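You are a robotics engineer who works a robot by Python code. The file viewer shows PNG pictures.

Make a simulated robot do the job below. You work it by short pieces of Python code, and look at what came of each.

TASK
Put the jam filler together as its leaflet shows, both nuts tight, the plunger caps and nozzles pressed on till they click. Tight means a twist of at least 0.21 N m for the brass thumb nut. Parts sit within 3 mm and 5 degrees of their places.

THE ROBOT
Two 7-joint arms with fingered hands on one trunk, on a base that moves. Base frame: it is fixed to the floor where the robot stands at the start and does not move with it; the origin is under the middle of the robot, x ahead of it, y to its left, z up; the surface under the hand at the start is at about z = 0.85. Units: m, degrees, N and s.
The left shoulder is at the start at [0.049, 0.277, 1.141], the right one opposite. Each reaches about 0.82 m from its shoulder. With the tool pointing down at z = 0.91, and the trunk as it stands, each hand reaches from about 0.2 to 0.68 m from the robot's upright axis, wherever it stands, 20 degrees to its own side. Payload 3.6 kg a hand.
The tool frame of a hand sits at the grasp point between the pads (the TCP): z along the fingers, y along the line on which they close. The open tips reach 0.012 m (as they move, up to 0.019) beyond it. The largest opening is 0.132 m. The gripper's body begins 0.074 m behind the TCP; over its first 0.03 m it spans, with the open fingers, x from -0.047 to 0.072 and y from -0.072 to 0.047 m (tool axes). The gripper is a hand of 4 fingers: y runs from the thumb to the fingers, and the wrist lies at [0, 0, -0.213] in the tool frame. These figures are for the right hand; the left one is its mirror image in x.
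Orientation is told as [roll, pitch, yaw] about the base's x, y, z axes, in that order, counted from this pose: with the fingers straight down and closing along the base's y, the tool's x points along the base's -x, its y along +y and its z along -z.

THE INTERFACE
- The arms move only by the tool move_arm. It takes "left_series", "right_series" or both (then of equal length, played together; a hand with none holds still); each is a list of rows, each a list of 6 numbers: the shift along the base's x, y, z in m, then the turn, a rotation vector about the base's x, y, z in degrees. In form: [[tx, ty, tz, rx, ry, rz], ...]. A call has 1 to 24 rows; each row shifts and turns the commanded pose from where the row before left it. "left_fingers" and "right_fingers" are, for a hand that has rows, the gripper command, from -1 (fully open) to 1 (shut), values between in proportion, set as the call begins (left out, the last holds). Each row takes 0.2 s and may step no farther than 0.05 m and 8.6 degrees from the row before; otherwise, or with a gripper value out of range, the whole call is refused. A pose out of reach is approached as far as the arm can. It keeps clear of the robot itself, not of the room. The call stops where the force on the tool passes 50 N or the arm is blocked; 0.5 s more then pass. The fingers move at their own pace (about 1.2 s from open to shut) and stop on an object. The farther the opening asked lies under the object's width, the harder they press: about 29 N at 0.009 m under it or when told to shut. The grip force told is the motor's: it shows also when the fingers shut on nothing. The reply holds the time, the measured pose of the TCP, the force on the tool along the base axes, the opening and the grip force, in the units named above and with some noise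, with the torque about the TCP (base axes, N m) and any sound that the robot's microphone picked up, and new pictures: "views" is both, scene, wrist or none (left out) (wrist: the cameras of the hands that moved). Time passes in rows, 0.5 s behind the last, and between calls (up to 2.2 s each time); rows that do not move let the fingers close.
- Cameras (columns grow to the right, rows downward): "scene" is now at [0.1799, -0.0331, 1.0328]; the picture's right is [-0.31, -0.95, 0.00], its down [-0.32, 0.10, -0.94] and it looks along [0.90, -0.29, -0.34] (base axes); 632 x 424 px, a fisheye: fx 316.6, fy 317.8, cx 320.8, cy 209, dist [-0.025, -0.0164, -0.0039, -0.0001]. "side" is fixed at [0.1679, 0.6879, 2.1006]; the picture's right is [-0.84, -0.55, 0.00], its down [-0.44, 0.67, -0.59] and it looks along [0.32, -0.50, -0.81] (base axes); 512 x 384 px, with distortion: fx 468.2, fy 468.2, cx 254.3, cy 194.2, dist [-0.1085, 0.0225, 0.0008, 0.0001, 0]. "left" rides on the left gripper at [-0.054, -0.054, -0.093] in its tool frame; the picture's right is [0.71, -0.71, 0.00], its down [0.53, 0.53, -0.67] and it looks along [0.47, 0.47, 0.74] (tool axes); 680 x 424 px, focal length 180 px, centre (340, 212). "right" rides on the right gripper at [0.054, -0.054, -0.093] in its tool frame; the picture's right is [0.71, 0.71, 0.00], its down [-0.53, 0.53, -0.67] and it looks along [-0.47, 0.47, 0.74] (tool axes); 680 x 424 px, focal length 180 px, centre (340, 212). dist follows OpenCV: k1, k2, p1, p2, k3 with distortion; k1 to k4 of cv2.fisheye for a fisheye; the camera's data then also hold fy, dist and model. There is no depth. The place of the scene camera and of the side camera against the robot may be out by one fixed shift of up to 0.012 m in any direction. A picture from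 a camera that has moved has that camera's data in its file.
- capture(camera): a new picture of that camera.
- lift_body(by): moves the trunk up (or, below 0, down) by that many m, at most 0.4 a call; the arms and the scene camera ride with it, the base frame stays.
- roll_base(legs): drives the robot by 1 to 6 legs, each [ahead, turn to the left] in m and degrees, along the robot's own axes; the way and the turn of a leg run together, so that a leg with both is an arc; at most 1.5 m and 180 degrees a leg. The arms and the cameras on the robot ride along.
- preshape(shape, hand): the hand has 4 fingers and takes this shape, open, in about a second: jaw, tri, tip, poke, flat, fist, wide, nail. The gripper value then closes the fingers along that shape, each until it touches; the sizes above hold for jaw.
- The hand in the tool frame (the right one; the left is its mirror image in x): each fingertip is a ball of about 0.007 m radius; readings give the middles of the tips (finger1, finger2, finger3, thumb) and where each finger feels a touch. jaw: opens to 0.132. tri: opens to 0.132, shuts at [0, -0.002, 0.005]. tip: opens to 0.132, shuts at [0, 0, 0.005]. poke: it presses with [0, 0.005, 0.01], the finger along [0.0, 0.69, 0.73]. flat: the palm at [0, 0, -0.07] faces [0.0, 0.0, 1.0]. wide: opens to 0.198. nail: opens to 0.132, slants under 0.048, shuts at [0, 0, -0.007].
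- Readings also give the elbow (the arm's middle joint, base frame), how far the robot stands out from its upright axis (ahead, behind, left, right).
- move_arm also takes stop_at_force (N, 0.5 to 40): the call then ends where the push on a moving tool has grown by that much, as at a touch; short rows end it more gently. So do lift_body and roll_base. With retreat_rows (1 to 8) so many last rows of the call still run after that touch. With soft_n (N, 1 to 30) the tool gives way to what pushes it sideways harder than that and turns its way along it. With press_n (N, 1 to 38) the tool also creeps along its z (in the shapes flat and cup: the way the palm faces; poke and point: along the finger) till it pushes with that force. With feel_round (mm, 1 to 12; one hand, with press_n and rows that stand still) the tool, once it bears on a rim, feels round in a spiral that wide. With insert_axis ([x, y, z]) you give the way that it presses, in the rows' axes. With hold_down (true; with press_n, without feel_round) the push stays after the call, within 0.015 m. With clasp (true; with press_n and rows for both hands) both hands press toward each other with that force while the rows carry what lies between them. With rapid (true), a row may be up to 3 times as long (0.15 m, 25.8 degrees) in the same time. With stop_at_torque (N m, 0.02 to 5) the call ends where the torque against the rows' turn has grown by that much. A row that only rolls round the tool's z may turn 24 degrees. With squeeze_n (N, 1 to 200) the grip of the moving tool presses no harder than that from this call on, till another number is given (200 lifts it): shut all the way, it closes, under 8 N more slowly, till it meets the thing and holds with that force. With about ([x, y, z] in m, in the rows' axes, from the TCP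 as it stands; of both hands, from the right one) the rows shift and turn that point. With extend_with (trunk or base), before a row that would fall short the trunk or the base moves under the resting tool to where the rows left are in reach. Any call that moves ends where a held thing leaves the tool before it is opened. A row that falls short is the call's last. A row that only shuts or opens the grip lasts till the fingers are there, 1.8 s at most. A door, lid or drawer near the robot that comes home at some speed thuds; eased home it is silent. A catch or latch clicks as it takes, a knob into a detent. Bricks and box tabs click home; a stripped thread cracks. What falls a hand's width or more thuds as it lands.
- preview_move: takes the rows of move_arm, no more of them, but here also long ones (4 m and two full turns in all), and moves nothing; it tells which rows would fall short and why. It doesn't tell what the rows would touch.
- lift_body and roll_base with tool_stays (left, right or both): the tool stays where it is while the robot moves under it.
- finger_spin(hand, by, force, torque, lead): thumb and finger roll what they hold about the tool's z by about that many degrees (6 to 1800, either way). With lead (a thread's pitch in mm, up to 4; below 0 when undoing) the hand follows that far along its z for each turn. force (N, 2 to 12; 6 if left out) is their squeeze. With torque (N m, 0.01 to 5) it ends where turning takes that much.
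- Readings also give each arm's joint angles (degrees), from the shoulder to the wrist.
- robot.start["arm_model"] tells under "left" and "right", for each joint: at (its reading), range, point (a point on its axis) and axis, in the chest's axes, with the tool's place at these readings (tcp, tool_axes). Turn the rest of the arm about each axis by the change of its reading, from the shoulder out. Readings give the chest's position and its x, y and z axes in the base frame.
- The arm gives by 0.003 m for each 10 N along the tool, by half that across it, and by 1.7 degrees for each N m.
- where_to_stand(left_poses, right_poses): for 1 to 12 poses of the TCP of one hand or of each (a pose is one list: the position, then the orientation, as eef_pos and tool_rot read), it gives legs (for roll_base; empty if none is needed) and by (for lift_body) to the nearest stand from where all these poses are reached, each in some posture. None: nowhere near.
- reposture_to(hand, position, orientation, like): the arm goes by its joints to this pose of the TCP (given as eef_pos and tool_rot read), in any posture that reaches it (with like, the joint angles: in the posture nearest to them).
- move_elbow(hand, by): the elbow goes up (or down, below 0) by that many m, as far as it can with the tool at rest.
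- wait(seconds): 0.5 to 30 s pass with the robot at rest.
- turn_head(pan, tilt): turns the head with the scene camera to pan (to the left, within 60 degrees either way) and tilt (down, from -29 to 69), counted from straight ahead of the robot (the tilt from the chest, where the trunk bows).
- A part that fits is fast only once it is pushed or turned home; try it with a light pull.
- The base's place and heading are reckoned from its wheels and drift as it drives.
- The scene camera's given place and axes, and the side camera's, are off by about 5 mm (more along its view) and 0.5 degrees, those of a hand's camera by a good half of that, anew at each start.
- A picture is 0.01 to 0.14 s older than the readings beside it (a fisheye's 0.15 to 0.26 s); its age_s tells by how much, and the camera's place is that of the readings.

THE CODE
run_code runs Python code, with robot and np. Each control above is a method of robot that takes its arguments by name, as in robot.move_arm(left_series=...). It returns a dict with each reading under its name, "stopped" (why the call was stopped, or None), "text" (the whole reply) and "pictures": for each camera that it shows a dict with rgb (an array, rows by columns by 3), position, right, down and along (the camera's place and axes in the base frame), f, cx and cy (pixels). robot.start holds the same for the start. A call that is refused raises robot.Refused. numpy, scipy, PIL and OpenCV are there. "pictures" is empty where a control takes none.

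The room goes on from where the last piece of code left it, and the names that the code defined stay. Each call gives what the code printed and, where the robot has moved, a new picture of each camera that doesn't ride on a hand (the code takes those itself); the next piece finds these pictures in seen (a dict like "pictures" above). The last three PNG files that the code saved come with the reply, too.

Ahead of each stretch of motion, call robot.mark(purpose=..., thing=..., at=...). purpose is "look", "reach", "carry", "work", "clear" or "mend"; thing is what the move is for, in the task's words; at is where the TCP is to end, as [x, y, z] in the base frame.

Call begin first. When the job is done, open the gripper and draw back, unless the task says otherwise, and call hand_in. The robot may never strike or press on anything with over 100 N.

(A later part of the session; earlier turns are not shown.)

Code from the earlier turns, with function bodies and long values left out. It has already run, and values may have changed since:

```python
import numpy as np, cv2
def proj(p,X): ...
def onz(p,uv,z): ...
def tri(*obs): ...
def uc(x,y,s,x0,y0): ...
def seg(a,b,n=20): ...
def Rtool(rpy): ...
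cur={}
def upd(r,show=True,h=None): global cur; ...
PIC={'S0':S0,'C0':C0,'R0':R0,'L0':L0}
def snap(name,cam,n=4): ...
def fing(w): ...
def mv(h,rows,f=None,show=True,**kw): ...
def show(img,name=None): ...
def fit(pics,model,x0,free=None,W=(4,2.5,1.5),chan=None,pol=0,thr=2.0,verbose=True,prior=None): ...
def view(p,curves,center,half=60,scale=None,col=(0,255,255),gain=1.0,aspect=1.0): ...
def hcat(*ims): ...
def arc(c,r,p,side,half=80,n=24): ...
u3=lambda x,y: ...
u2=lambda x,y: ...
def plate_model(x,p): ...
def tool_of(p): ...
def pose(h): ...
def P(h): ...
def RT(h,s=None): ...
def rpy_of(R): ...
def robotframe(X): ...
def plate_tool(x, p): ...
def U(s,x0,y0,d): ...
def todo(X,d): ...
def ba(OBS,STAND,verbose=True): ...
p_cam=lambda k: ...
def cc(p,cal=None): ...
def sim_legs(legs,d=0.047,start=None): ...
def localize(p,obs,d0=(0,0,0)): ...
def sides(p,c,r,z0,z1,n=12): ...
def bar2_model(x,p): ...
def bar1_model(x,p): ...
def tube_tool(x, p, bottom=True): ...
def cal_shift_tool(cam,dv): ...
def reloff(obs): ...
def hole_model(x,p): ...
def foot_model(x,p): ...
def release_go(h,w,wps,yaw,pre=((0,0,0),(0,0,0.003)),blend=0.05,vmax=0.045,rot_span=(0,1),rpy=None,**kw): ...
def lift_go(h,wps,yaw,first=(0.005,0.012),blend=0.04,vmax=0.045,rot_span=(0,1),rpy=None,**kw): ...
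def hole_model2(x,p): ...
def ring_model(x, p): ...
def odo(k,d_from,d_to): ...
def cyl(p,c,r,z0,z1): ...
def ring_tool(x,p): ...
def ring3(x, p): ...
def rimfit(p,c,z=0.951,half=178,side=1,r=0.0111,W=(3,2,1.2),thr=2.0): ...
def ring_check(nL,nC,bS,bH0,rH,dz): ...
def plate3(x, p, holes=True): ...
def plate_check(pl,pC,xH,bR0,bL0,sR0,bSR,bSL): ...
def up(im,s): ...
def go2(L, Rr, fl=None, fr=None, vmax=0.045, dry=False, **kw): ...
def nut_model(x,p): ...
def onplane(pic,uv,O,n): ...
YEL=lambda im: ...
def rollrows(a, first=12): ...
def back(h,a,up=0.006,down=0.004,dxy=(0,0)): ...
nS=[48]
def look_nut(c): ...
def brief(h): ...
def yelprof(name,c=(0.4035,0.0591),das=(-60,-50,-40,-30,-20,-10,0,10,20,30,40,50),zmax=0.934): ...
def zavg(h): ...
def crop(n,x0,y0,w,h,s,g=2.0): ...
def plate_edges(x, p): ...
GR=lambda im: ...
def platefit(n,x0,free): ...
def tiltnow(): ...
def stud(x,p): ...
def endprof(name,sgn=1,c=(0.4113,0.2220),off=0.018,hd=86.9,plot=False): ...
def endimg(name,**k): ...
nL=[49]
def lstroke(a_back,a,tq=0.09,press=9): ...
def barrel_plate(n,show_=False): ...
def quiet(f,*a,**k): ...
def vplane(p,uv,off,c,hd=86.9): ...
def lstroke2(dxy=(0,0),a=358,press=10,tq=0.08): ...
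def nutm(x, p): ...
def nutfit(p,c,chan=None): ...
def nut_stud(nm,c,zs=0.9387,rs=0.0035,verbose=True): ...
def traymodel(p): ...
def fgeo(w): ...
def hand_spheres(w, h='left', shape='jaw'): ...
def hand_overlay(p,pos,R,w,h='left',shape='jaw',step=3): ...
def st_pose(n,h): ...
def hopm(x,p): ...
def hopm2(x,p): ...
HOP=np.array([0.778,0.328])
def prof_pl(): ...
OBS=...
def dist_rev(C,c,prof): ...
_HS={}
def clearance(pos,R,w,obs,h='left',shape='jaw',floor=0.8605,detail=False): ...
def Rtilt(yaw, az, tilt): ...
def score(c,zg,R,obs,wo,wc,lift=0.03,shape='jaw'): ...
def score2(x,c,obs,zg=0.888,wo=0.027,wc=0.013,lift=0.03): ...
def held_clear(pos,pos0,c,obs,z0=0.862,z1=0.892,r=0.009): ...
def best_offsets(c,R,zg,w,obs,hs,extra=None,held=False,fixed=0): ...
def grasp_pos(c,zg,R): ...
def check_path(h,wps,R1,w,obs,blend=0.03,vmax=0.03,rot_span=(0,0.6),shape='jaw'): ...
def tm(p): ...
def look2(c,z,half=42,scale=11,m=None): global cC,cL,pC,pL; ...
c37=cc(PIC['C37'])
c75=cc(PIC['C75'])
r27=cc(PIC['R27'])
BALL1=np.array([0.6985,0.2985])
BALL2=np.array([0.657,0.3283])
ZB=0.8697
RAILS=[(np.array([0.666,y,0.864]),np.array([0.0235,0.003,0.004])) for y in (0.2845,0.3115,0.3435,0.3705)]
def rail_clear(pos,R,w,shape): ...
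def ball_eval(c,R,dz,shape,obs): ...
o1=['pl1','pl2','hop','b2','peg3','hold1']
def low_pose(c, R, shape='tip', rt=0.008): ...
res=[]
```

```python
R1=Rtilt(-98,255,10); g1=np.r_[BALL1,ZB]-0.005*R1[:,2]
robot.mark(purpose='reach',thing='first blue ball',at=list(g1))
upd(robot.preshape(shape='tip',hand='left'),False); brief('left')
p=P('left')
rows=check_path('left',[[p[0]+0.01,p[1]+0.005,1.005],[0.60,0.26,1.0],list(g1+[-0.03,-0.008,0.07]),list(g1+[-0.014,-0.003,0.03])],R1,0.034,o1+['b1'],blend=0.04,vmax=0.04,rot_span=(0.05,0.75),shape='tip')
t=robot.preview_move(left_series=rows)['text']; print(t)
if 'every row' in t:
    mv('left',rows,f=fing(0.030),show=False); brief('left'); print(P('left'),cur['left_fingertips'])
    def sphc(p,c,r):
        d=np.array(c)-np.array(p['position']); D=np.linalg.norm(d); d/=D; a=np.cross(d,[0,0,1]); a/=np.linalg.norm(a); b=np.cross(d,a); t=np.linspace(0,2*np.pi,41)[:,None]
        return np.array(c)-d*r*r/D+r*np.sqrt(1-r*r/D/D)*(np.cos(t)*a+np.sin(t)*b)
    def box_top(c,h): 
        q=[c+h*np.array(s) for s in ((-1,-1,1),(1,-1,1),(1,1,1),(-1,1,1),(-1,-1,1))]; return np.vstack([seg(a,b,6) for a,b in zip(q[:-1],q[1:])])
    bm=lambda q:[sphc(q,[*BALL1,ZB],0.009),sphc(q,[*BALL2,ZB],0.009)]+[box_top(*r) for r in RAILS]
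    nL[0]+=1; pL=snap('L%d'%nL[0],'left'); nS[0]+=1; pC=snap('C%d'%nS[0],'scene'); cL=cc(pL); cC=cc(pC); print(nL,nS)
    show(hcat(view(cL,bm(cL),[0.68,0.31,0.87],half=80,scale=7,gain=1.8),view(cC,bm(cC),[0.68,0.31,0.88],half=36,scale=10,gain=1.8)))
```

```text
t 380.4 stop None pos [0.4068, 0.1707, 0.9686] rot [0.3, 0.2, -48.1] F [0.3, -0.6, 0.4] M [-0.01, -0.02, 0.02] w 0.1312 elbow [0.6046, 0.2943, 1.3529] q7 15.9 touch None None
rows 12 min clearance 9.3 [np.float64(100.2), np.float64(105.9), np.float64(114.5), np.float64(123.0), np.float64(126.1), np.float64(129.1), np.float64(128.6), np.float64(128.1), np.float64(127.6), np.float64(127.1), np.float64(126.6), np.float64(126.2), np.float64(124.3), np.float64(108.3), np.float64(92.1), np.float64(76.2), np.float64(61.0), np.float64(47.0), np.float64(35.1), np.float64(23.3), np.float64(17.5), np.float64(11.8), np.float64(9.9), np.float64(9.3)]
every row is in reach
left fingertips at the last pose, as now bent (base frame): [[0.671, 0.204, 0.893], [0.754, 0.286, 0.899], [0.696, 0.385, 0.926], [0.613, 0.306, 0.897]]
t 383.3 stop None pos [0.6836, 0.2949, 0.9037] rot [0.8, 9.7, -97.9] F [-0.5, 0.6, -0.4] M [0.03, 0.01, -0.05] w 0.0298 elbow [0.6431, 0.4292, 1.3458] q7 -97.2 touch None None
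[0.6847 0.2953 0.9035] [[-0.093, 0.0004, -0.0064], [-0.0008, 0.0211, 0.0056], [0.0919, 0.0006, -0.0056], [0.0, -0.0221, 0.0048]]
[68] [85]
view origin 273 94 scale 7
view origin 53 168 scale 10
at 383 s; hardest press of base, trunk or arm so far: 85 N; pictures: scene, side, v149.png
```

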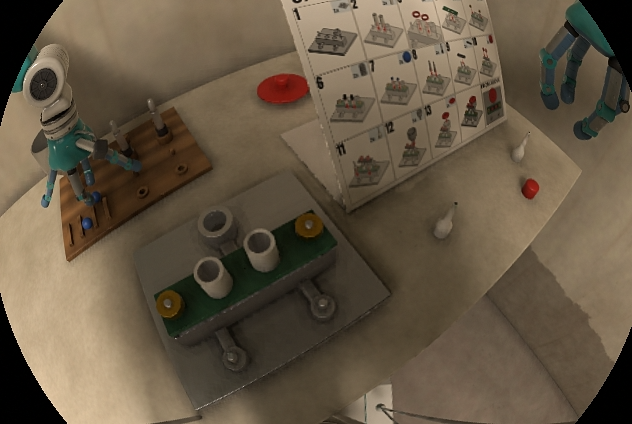

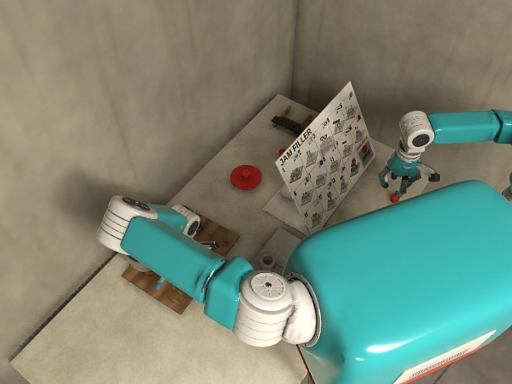

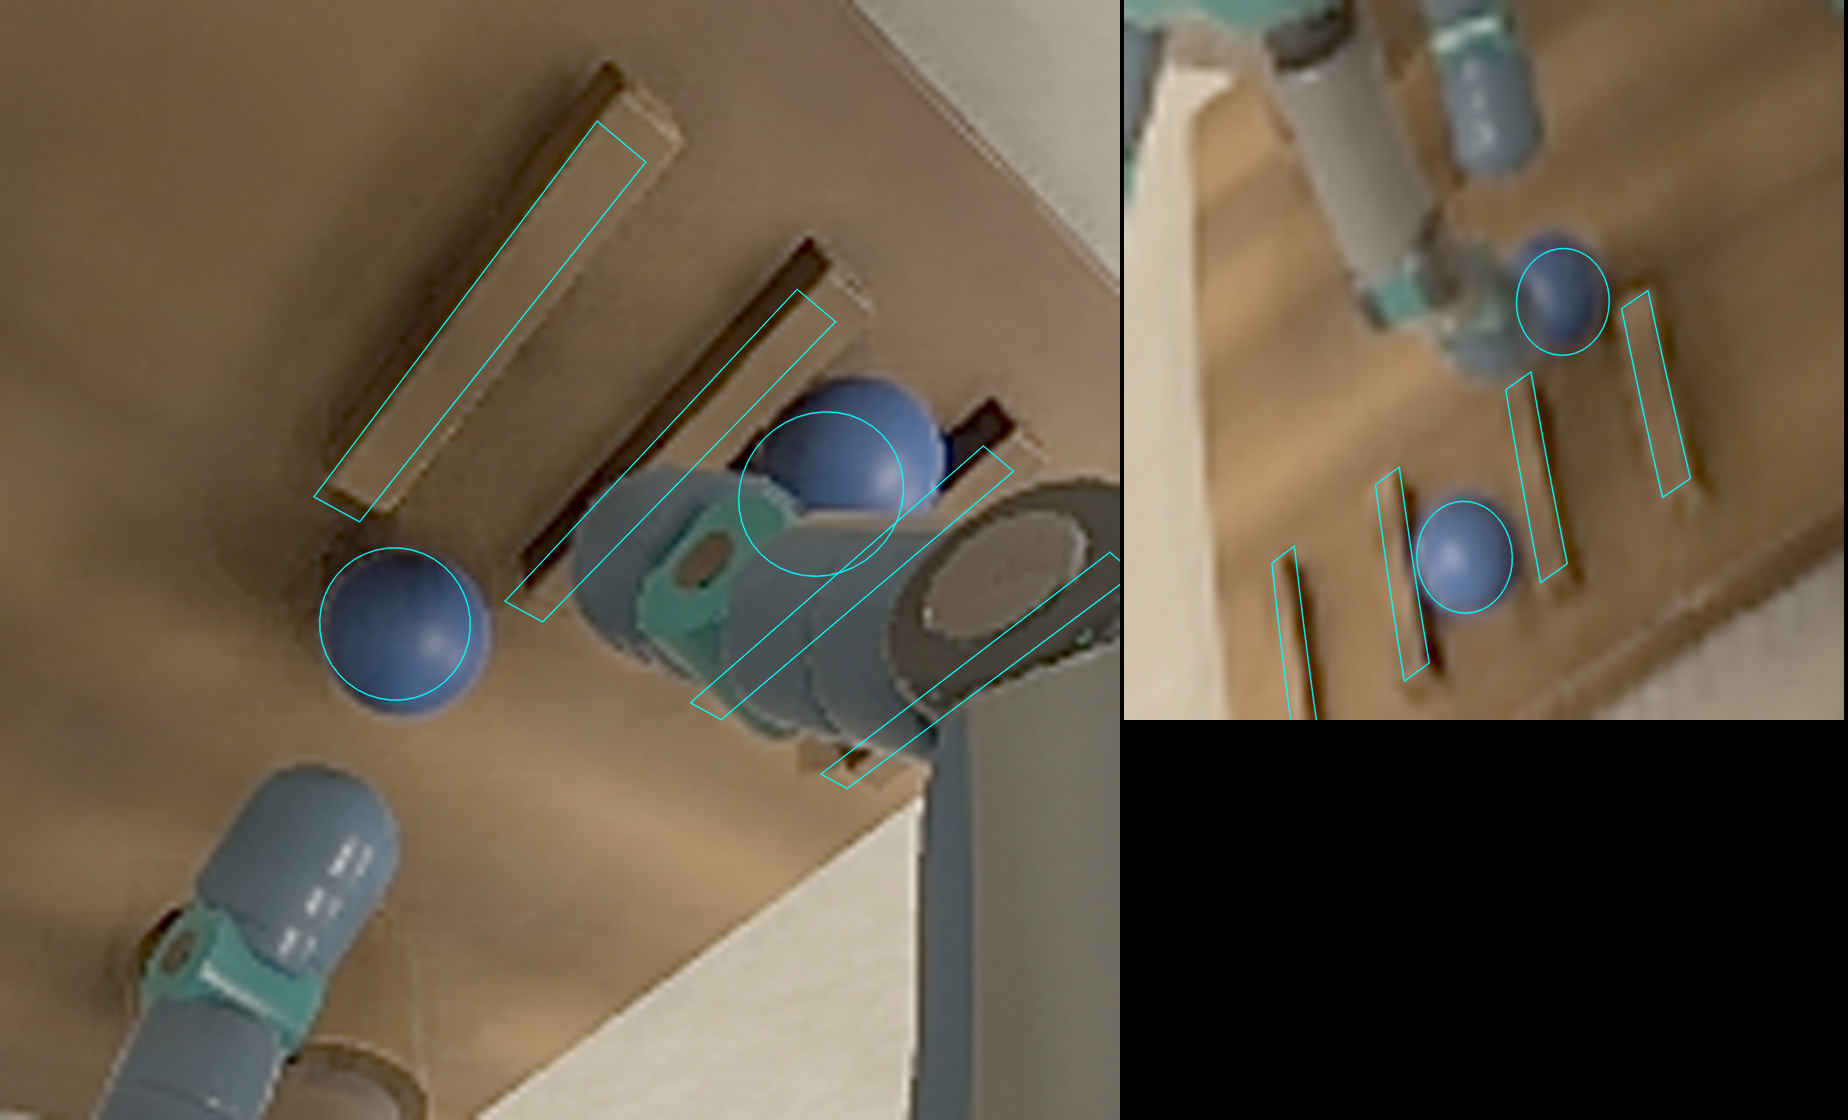

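```python
BLU=[-1,0,1]
def ballfit(pics,x0,free=[0,1],arcs=None):
    def m(x,p):
        c=sphc(p,x[:3],x[3]); return [c if arcs is None else c[arcs]]
    return fit(pics,m,x0,free=free,W=(4,2.5,1.5),chan=BLU)
xb=ballfit([cL],[0.6985,0.3,0.8705,0.010],free=[0,1,2]); xb2=ballfit([cL],[0.6985,0.3,0.8705,0.010],free=[0,1,3]); xs=ballfit([cc(PIC['C75'])],[0.6985,0.3,0.8705,0.010],free=[0,1,3])
U_=lambda x,y:uc(x,y,7,273,94)
for nm,t_,b_ in (('r1',(625,84),(608,62)),('r2',(829,262),(810,238)),('r3',(1014,424),(993,399))):
    B=onz(cL,U_(*b_),0.8605); zs=np.arange(0.862,0.872,0.0002); d=[np.linalg.norm(onz(cL,U_(*t_),z)[:2]-B[:2]) for z in zs]; print(nm,B,zs[np.argmin(d)])
for nm,q in (('r1',[(625,84),(684,135),(328,488),(390,513)]),('r2',[(829,262),(873,303),(525,593)]),('r3',[(1014,424),(1049,457)])):
    print(nm,[np.round(onz(cL,U_(*a),0.8665)[:2],4) for a in q])
print('ball2',onz(cL,U_(853,466),0.8705))
```

```text
fit [0.7002 0.3014 0.8681 0.01  ] n 41 mad 0.1
fit [0.6985 0.3    0.8705 0.0098] n 41 mad 0.1
fit [0.7021 0.3    0.8705 0.0092] n 41 mad 0.09
r1 [0.6395 0.2819 0.8605] 0.8665999999999995
r2 [0.6394 0.3101 0.8605] 0.8661999999999995
r3 [0.6394 0.3428 0.8605] 0.8661999999999995
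r1 [array([0.6391, 0.2821]), array([0.639 , 0.2895]), array([0.6886, 0.2828]), array([0.6875, 0.2904])]
r2 [array([0.639, 0.31 ]), array([0.6392, 0.3173]), array([0.688 , 0.3108])]
r3 [array([0.639 , 0.3425]), array([0.6392, 0.3499])]
ball2 [0.6521 0.3279 0.8705]
at 383 s; hardest press of base, trunk or arm so far: 85 N; pictures: none, as the robot has not moved
```

```python
BALL1=np.array([0.699,0.3003]); BALL2=np.array([0.6523,0.328]); ZB=0.8703
for k,c in (('b1',BALL1),('b2',BALL2)): OBS[k]=(c,[(0.010,0.85),(0.010,0.874),(0.007,0.8785),(0.003,0.8803),(0,0.8805)])
RAILS=[(np.array([0.6635,y,0.8634]),np.array([0.0245,0.004,0.0029])) for y in (0.286,0.314,0.3465,0.3745)]
res=[]
for tilt in (7,9,11,13):
    for az in range(180,286,15):
        for yaw in range(-110,-84,3):
            R=Rtilt(yaw,az,tilt); dz,q=low_pose(BALL1,R)
            tall=min(clearance(q+[0,0,t],R,w,['pl1','pl2','hop','peg3'],shape='tip',floor=0.8) for t,w in ((0,0.030),(0.012,0.030),(0,0.016)))
            res.append((round(dz*1000,1),round(float(tall)*1000,1),tilt,az,yaw))
for lim in (1,2,3,4,5): print(lim,[tuple(map(float,r)) for r in sorted([r for r in res if r[1]>=lim])[:4]])
print(clearance(P('left'),RT('left'),0.03,o1+['b1'],shape='tip',detail=True))
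print(onz(cL,(140/7+273,945/7+94),0.887))
show(view(cL,cyl(cL,HOP,0.05,0.948,0.997)+cyl(cL,HOP,0.02,0.8605,0.887),[0.775,0.328,0.91],half=100,scale=5,gain=1.8))
```

```text
1 [(1.0, 1.0, 9.0, 270.0, -101.0), (1.8, 2.1, 9.0, 270.0, -104.0), (2.0, 1.9, 9.0, 255.0, -101.0), (2.0, 3.7, 11.0, 270.0, -107.0)]
2 [(1.8, 2.1, 9.0, 270.0, -104.0), (2.0, 3.7, 11.0, 270.0, -107.0), (2.2, 2.1, 9.0, 270.0, -107.0), (2.4, 3.7, 11.0, 270.0, -104.0)]
3 [(2.0, 3.7, 11.0, 270.0, -107.0), (2.4, 3.7, 11.0, 270.0, -104.0), (2.6, 3.5, 9.0, 255.0, -104.0), (2.8, 3.4, 11.0, 255.0, -101.0)]
4 [(2.8, 5.3, 11.0, 255.0, -104.0), (3.2, 4.0, 11.0, 240.0, -101.0), (3.2, 5.2, 9.0, 255.0, -107.0), (3.2, 7.1, 11.0, 255.0, -107.0)]
5 [(2.8, 5.3, 11.0, 255.0, -104.0), (3.2, 5.2, 9.0, 255.0, -107.0), (3.2, 7.1, 11.0, 255.0, -107.0), (3.8, 5.7, 11.0, 240.0, -104.0)]
{'hop': (9.4, 'f2'), 'b1': (11.2, 'f2')}
[0.7503 0.2927 0.887 ]
view origin 212 169 scale 5
at 383 s; hardest press of base, trunk or arm so far: 85 N; pictures: v150.png
```

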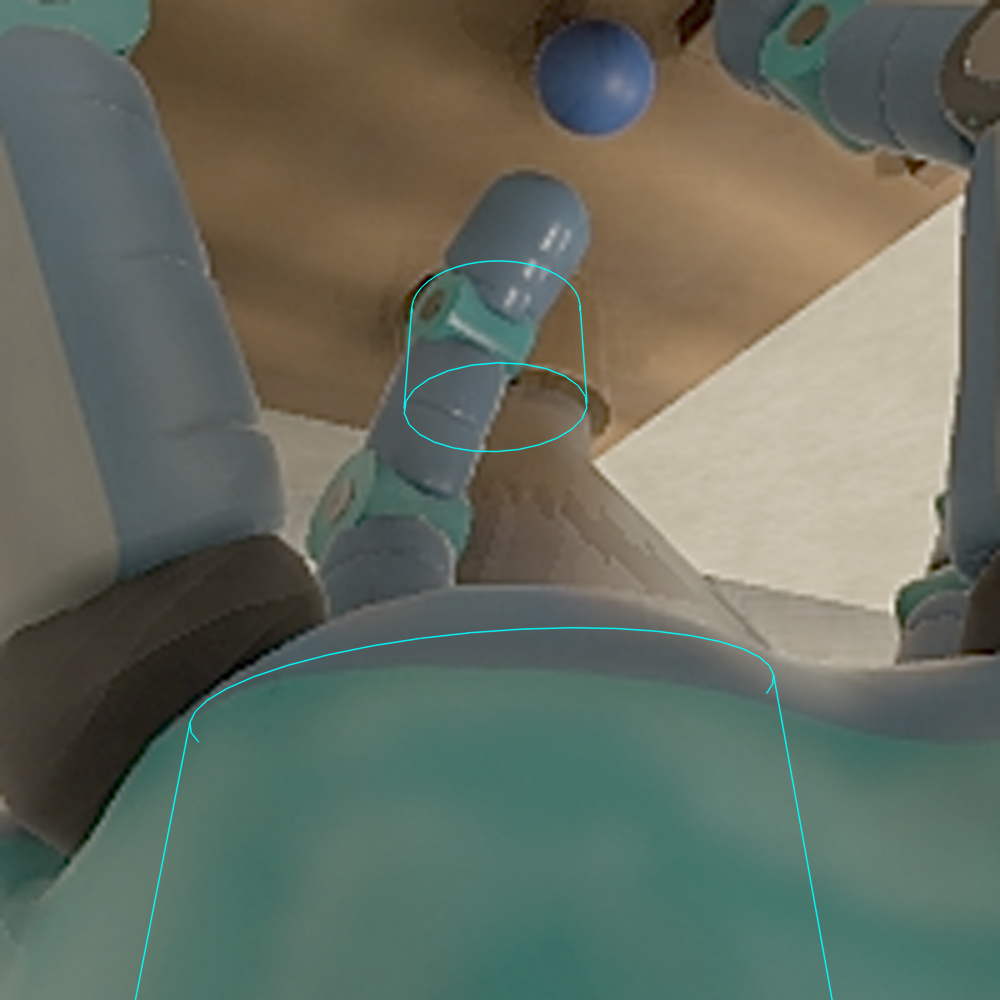

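```python
brief('left'); brief('right')
print(cur['text'])
pL=snap('L69','left'); pC=snap('C86','scene'); pS=snap('S6','side'); nL[0]=69; nS[0]=86
from PIL import Image
Image.fromarray(pL['rgb']).resize((1360,848),Image.LANCZOS).save('a.png')
Image.fromarray(pC['rgb']).resize((1264,848),Image.LANCZOS).save('b.png')
Image.fromarray(pS['rgb']).resize((1024,768),Image.LANCZOS).save('c.png')
```

```text
(p0, R0, wps, R1, vmax=0.04, wmax=7.5, blend=0.05, nmin=1, rot_span=(0, 1))
t 383.3 stop None pos [0.6836, 0.2949, 0.9037] rot [0.8, 9.7, -97.9] F [-0.5, 0.6, -0.4] M [0.03, 0.01, -0.05] w 0.0298 elbow [0.6431, 0.4292, 1.3458] q7 -97.2 touch None None
t 383.3 stop None pos [0.2692, -0.1595, 1.0885] rot [-0.5, -0.4, -57.3] F [0.1, 0.2, -0.2] M [0.0, -0.04, -0.01] w 0.0394 elbow [0.0227, -0.3088, 1.3084] q7 5.1 touch None None
clock: 383.3
left_eef_pos: [0.6836, 0.2949, 0.9037]
left_tool_rot: [0.8, 9.7, -97.9]
left_ft_force: [-0.5, 0.6, -0.4]
left_moment: [0.03, 0.01, -0.05]
left_gripper_width: 0.0298
left_grip_force: 0.0
left_shape: tip
left_fingertips: [[-0.093, 0.0004, -0.0064], [-0.0008, 0.0211, 0.0056], [0.0919, 0.0006, -0.0056], [0.0, -0.0221, 0.0048]]
left_joint angles: [76.1, 52.3, -122.3, 88.5, -93.2, 45.2, -97.2]
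left_elbow: [0.6431, 0.4292, 1.3458]
right_eef_pos: [0.2692, -0.1595, 1.0885]
right_tool_rot: [-0.5, -0.4, -57.3]
right_ft_force: [0.1, 0.2, -0.2]
right_moment: [0.0, -0.04, -0.01]
right_gripper_width: 0.0394
right_grip_force: 0.0
right_shape: jaw
right_fingertips: [[0.0255, -0.0002, 0.0047], [-0.0002, 0.0273, 0.0053], [-0.0269, 0.0005, 0.0053], [-0.0007, -0.0276, 0.0047]]
right_joint angles: [54.9, 60.9, -60.5, 126.6, 76.2, -91.0, 5.1]
right_elbow: [0.0227, -0.3088, 1.3084]
left joints allow a turn about the tool's z of: [70.0, -270.0]
trunk travel left (down, up): [-0.635, 0.04]
robot x, y, heading: [0.1333, 0.242, -36.5]
stands out: [0.48, 0.25, 0.532, 0.571]
chest position: [0.1316, 0.24, 1.3606]
chest axes: [[0.8025, -0.5966, -0.0012], [0.5966, 0.8025, 0.0001], [0.0009, -0.0007, 1.0]]
head pan, tilt: [0.0, 54.9]
hardest press of base, trunk or arm so far: 85 N
stops so far: 3
at 383 s; hardest press of base, trunk or arm so far: 85 N; pictures: a.png, b.png, c.png
```

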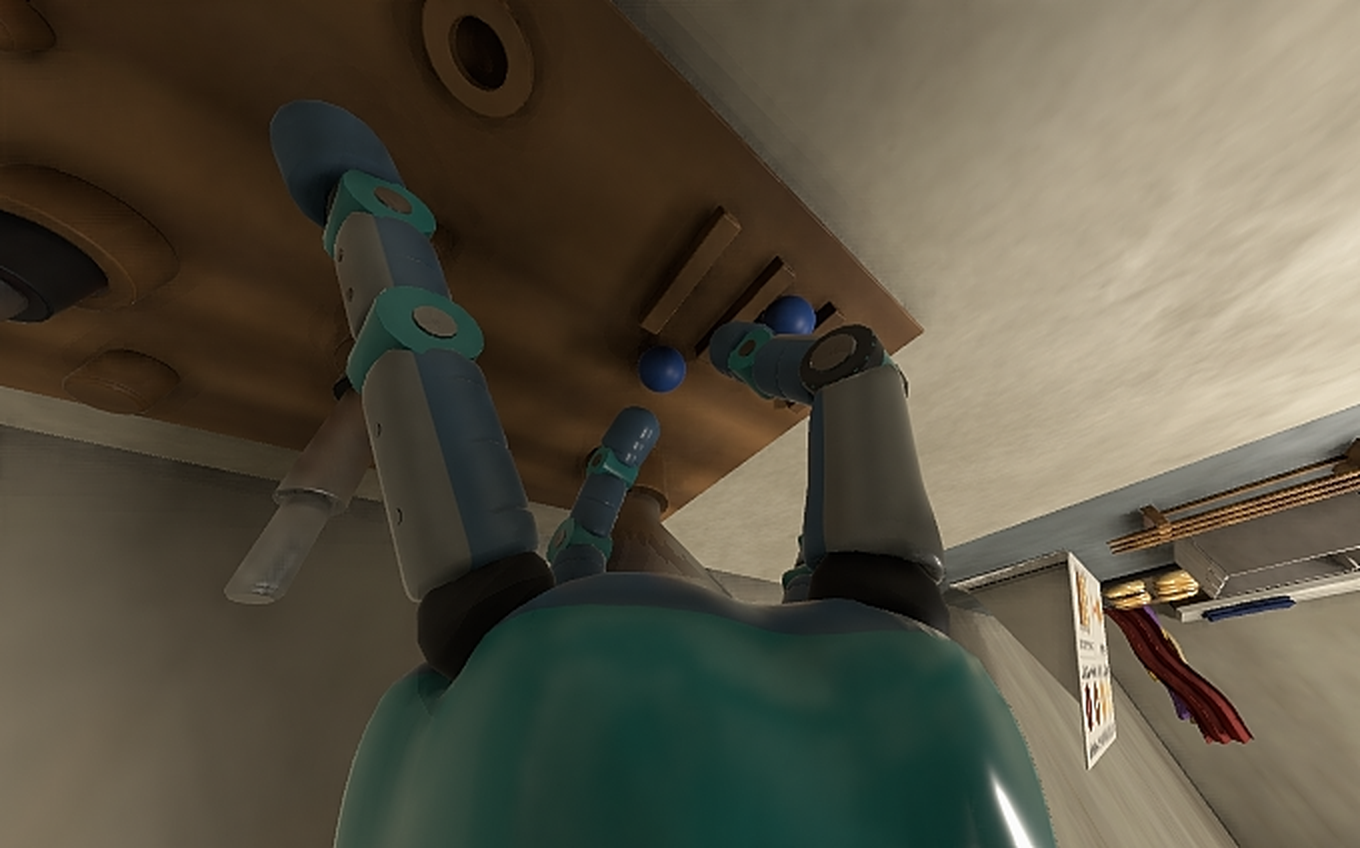

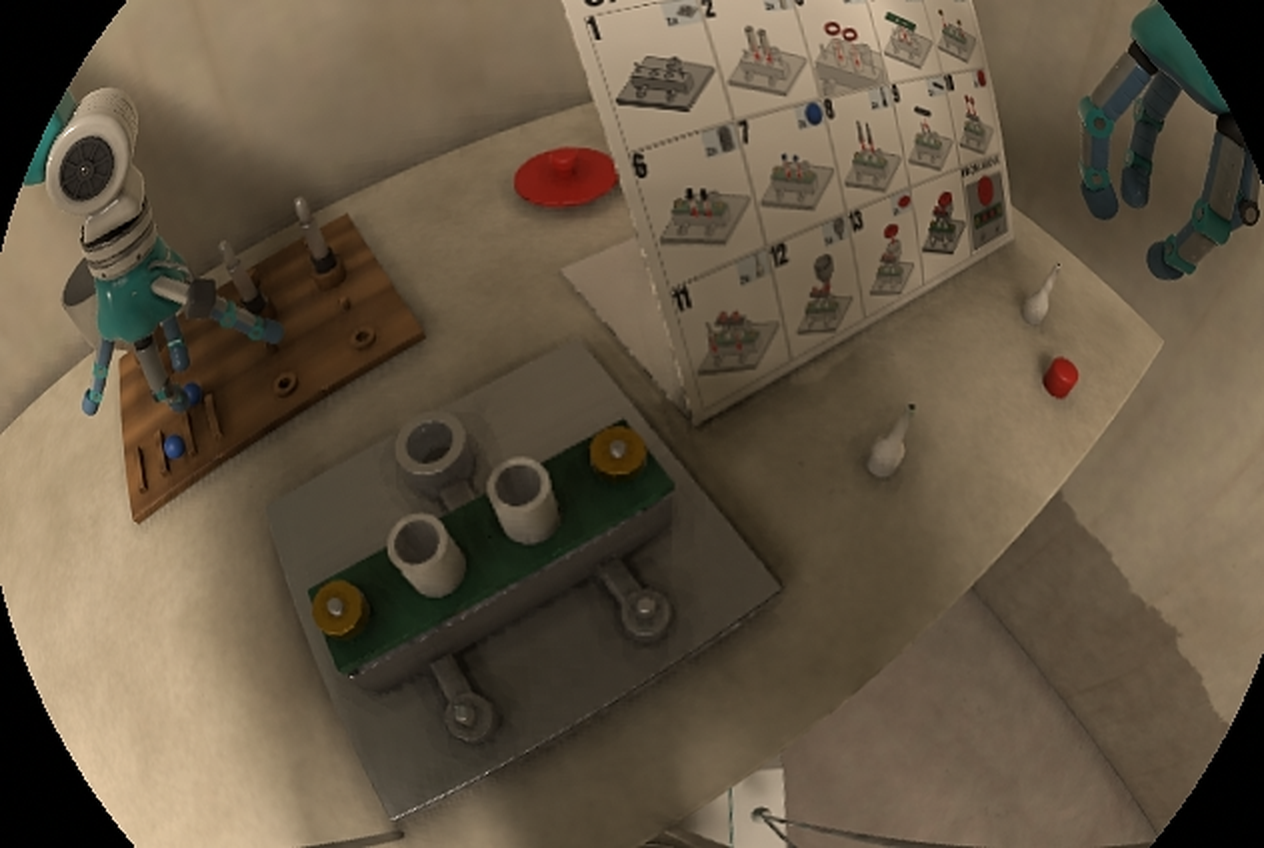

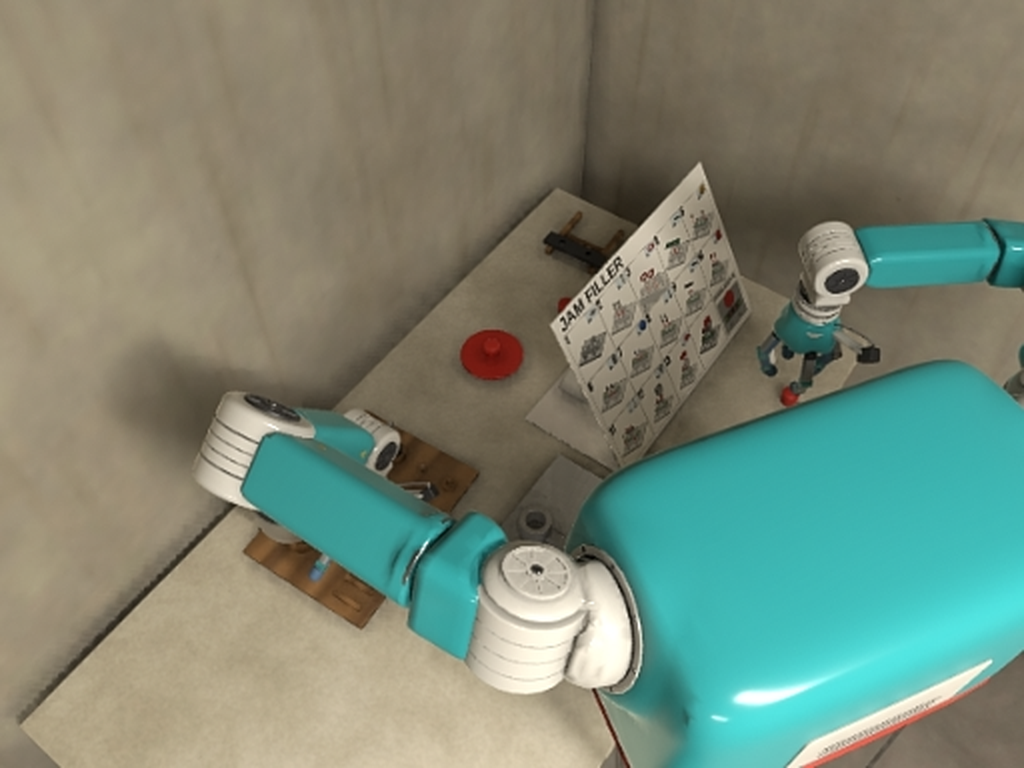

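```python
cL=cc(pL); cC=cc(pC)
x=ballfit([cL],[*BALL1,ZB,0.010],free=[0,1])
x2=ballfit([cL],[*BALL1,ZB,0.010],free=[0,1,2])
print(BALL1,x,x2)
show(hcat(view(cL,[sphc(cL,x[:3],0.010)],x[:3],half=45,scale=10,gain=1.8),view(cC,[sphc(cC,x[:3]+[0.003,-0.002,0],0.010)],x[:3],half=45,scale=10,gain=1.8)))
for a in [(-101,270,9),(-104,270,9),(-107,270,11),(-104,255,11),(-98,255,10),(-100,262,10),(-102,262,10),(-104,262,10)]:
    R=Rtilt(*a); dz,q=low_pose(x[:2],R)
    print(a,round(dz*1000,1),np.round(q,4),[clearance(q,R,w,['hop','pl1','peg1','peg2','peg3'],shape='tip',detail=True) for w in (0.028,)])
print(OBS['hop'])
```

```text
fit [0.6987 0.3002 0.8703 0.01  ] n 41 mad 0.12
fit [0.7003 0.3015 0.8679 0.01  ] n 41 mad 0.1
[0.699  0.3003] [0.6987 0.3002 0.8703 0.01  ] [0.7003 0.3015 0.8679 0.01  ]
view origin 285 139 scale 10
view origin 50 152 scale 10
(-101, 270, 9) 1.0 [0.6987 0.2994 0.8762] [{'hop': (1.6, 'palm'), 'peg3': (3.6, 'f1'), 'floor': (1.1, 'f1')}]
(-104, 270, 9) 1.8 [0.6987 0.2994 0.877 ] [{'hop': (2.4, 'palm'), 'peg3': (8.0, 'f1'), 'floor': (2.0, 'f2')}]
(-107, 270, 11) 2.0 [0.6987 0.2992 0.8772] [{'hop': (4.0, 'palm'), 'peg3': (11.5, 'f1'), 'floor': (-0.8, 'f1')}]
(-104, 255, 11) 2.8 [0.6985 0.2993 0.878 ] [{'hop': (7.8, 'palm'), 'peg3': (7.9, 'f1'), 'floor': (-0.8, 'f1')}]
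(-98, 255, 10) 1.0 [0.6985 0.2994 0.8762] [{'hop': (4.1, 'palm'), 'peg3': (-0.3, 'f1'), 'floor': (-0.8, 'f1')}]
(-100, 262, 10) 1.2 [0.6986 0.2993 0.8764] [{'hop': (3.8, 'palm'), 'peg3': (2.1, 'f1'), 'floor': (-0.7, 'f1')}]
(-102, 262, 10) 1.6 [0.6986 0.2993 0.8768] [{'hop': (4.7, 'palm'), 'peg3': (4.9, 'f1'), 'floor': (-0.2, 'f1')}]
(-104, 262, 10) 2.2 [0.6986 0.2993 0.8774] [{'hop': (5.1, 'palm'), 'peg3': (7.8, 'f1'), 'floor': (0.4, 'f1')}]
(array([0.778, 0.328]), [(0.021, 0.85), (0.021, 0.888), (0.017, 0.888), (0.017, 0.895), (0.05, 0.948), (0.05, 0.997), (0, 0.997)])
at 383 s; hardest press of base, trunk or arm so far: 85 N; pictures: v151.png
```

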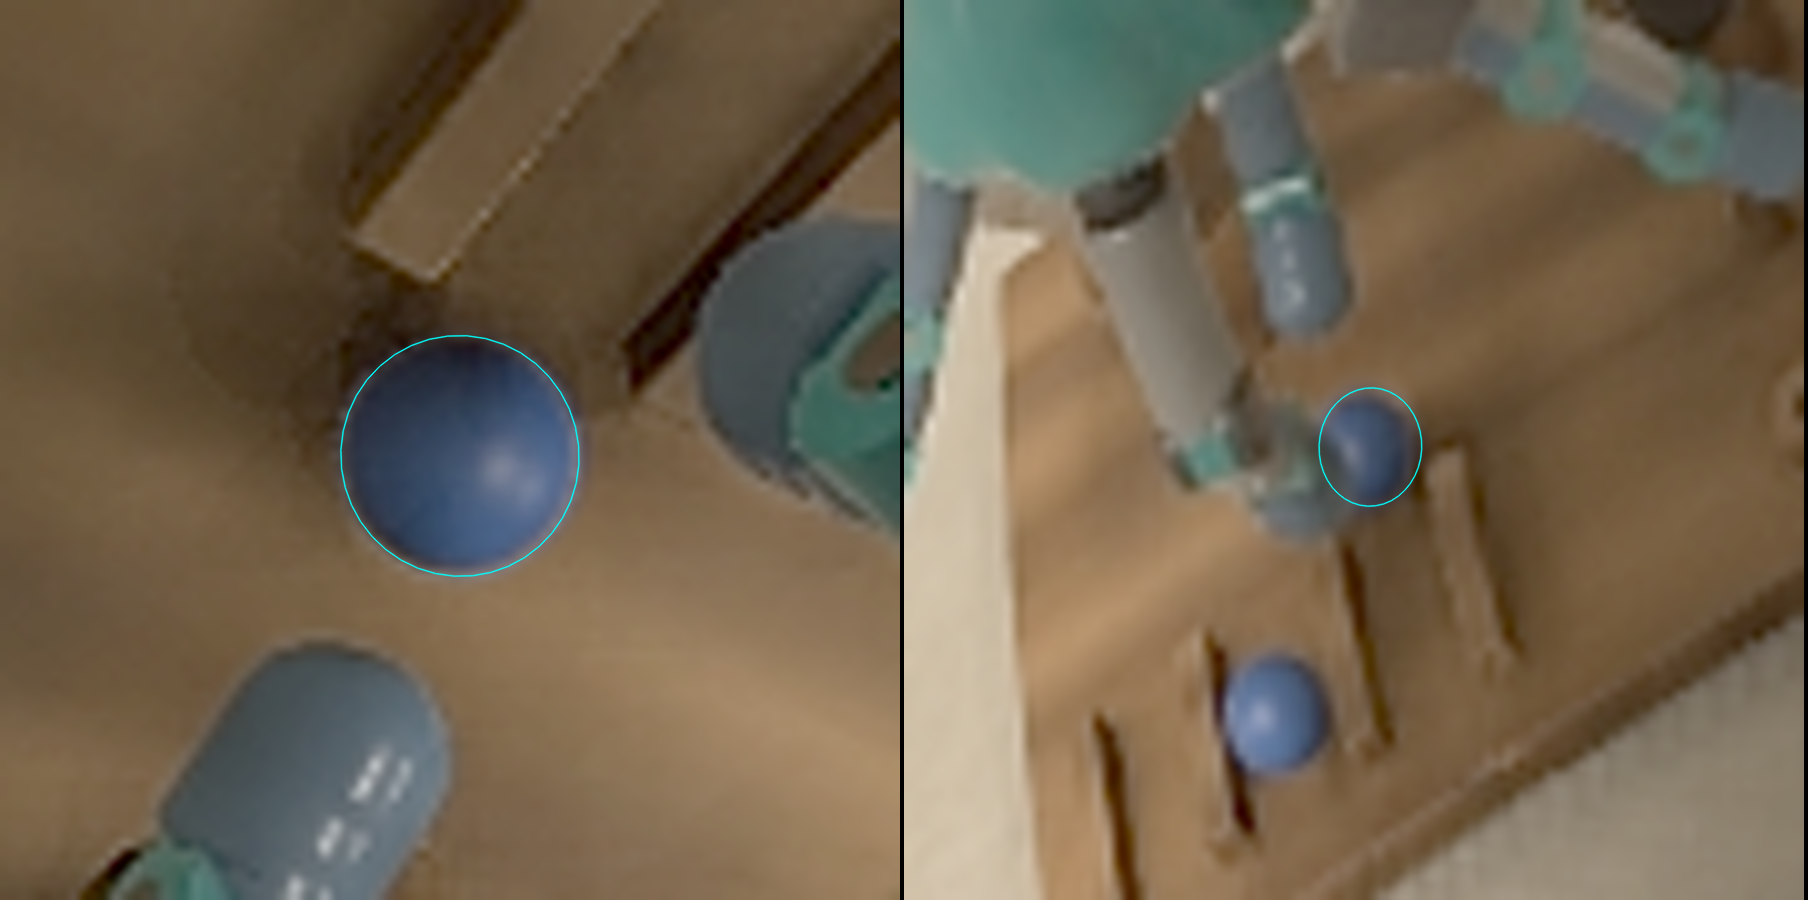

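```python
B1=np.array([0.6989,0.3003])
Rg=Rtilt(-101,266,9.2); dz,qlow=low_pose(B1,Rg); print(dz,qlow,clearance(qlow,Rg,0.028,['hop','pl1','peg3'],shape='tip',detail=True))
tgt=qlow+[0,0,0.010]
rows=check_path('left',[tgt+[-0.002,-0.0005,0.008],tgt],Rg,0.030,['hop','pl1','peg3'],blend=0.006,vmax=0.010,rot_span=(0,0.7),shape='tip')
robot.mark(purpose='reach',thing='first blue ball',at=qlow.tolist())
mv('left',rows,show=False,stop_at_force=3); brief('left')
look2(B1,ZB,m=lambda q:[sphc(q,np.r_[B1,ZB],0.010)])
print(P('left'),tgt)
```

```text
0.0012000000000000023 [0.6988 0.2995 0.8764] {'hop': (2.3, 'palm'), 'peg3': (3.5, 'f1'), 'floor': (0.8, 'f1')}
rows 4 min clearance 1.9 [np.float64(8.5), np.float64(7.5), np.float64(5.6), np.float64(3.8), np.float64(2.9), np.float64(2.0), np.float64(1.9), np.float64(1.9)]
t 384.7 stop None pos [0.6977, 0.2993, 0.8855] rot [-0.9, 9.2, -100.9] F [-0.3, -0.4, -0.3] M [-0.03, -0.02, -0.01] w 0.0298 elbow [0.6373, 0.4282, 1.3299] q7 -107.4 touch None None
view origin 296 143 scale 11
view origin 52 154 scale 11
[0.6978 0.2986 0.8875] [0.6988 0.2995 0.8864]
at 385 s; hardest press of base, trunk or arm so far: 85 N; pictures: scene, side, v152.png
```

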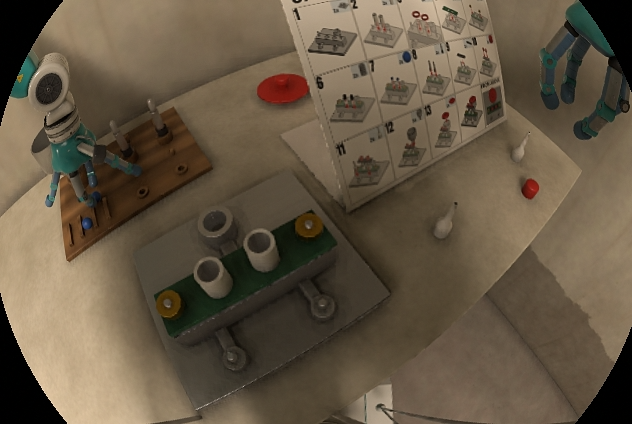

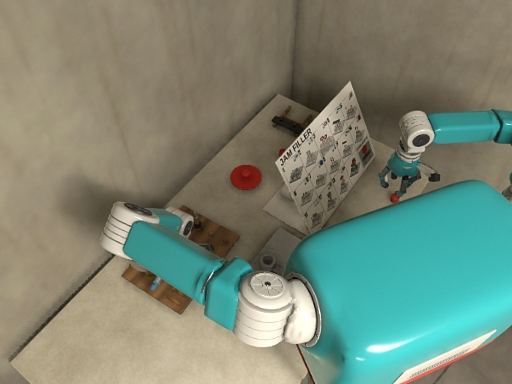

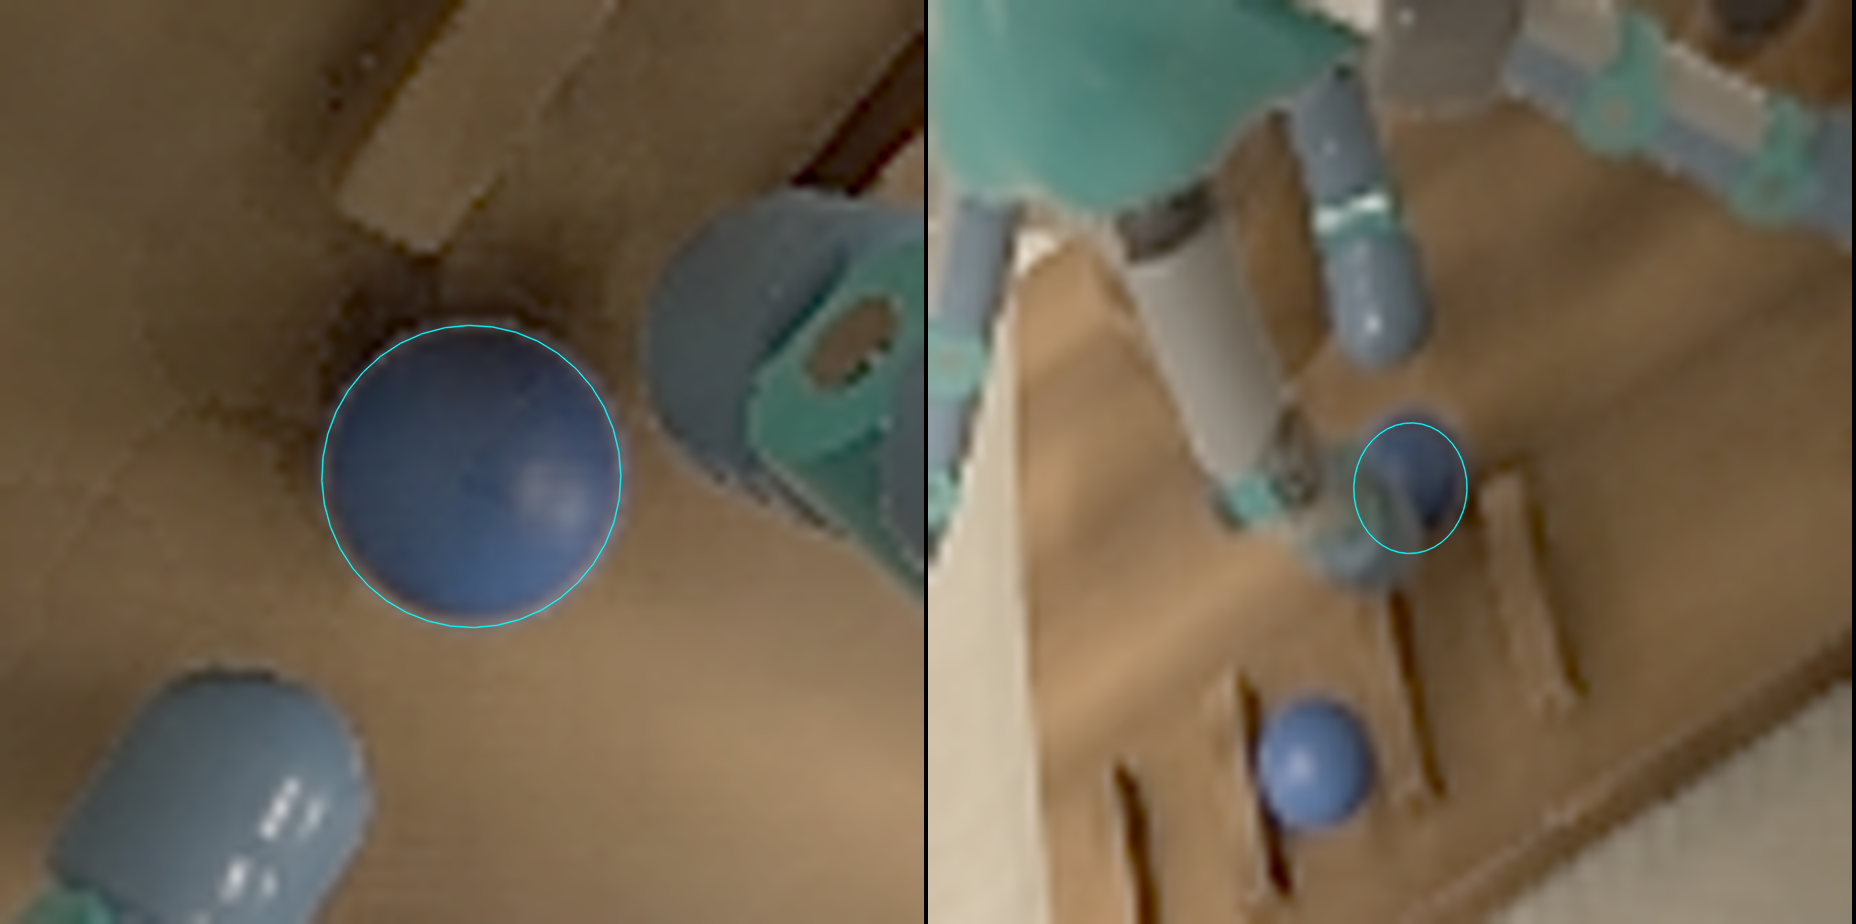

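```python
x=ballfit([cL],[*B1,ZB,0.010],free=[0,1])
x3=ballfit([cL],[*B1,ZB,0.010],free=[0,1,2])
p,R=tool_of(pL)
print(p,R.T@(x[:3]-p),R.T@(x3[:3]-p))
```

```text
fit [0.6987 0.3005 0.8703 0.01  ] n 41 mad 0.11
fit [0.6998 0.3015 0.8686 0.01  ] n 41 mad 0.1
[0.6978 0.2986 0.8875] [-0.0007  0.0008  0.0173] [0.0001 0.0018 0.0192]
at 385 s; hardest press of base, trunk or arm so far: 85 N; pictures: none, as the robot has not moved
```

```python
d=R@np.array([-0.0005,0.001,0.0115]); print(d)
rows=[d*0.4,d*0.3,d*0.15,d*0.15,[0,0,-0.001],[0,0,-0.001]]
mv('left',rows,show=False,stop_at_force=2.5); brief('left')
look2(B1,ZB,m=lambda q:[sphc(q,np.r_[B1,ZB],0.010)])
x=ballfit([cL],[*B1,ZB,0.010],free=[0,1]); x3=ballfit([cL],[*B1,ZB,0.010],free=[0,1,2])
p,R=tool_of(pL); print(p,R.T@(x[:3]-p),R.T@(x3[:3]-p)); print(cur['left_fingertips'])
```

```text
[ 0.001   0.0012 -0.0115]
t 385.9 stop stopped in row 4 (left hand): the force on the tool changed by as much as was asked; the commanded pose now lies on the row's line, as far along as the tool got pos [0.6971, 0.3001, 0.8797] rot [-1.0, 9.2, -101.0] F [0.8, -0.8, 1.3] M [-0.01, 0.02, 0.01] w 0.03 elbow [0.6396, 0.4265, 1.3234] q7 -108.1 touch [None, None, None, [0.0032, -0.0229, 0.0133]] None
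view origin 296 149 scale 11
view origin 52 154 scale 11
fit [0.6985 0.3002 0.8703 0.01  ] n 41 mad 0.29
fit [0.7004 0.3019 0.8674 0.01  ] n 41 mad 0.11
[0.699  0.3003 0.8792] [-0.0016 -0.0003  0.0088] [-0.0001  0.0013  0.0119]
[[-0.092, 0.0001, -0.006], [0.0002, 0.021, 0.0047], [0.0919, 0.0006, -0.0056], [-0.0003, -0.0213, 0.005]]
at 386 s; hardest press of base, trunk or arm so far: 85 N; pictures: scene, side, v153.png
```

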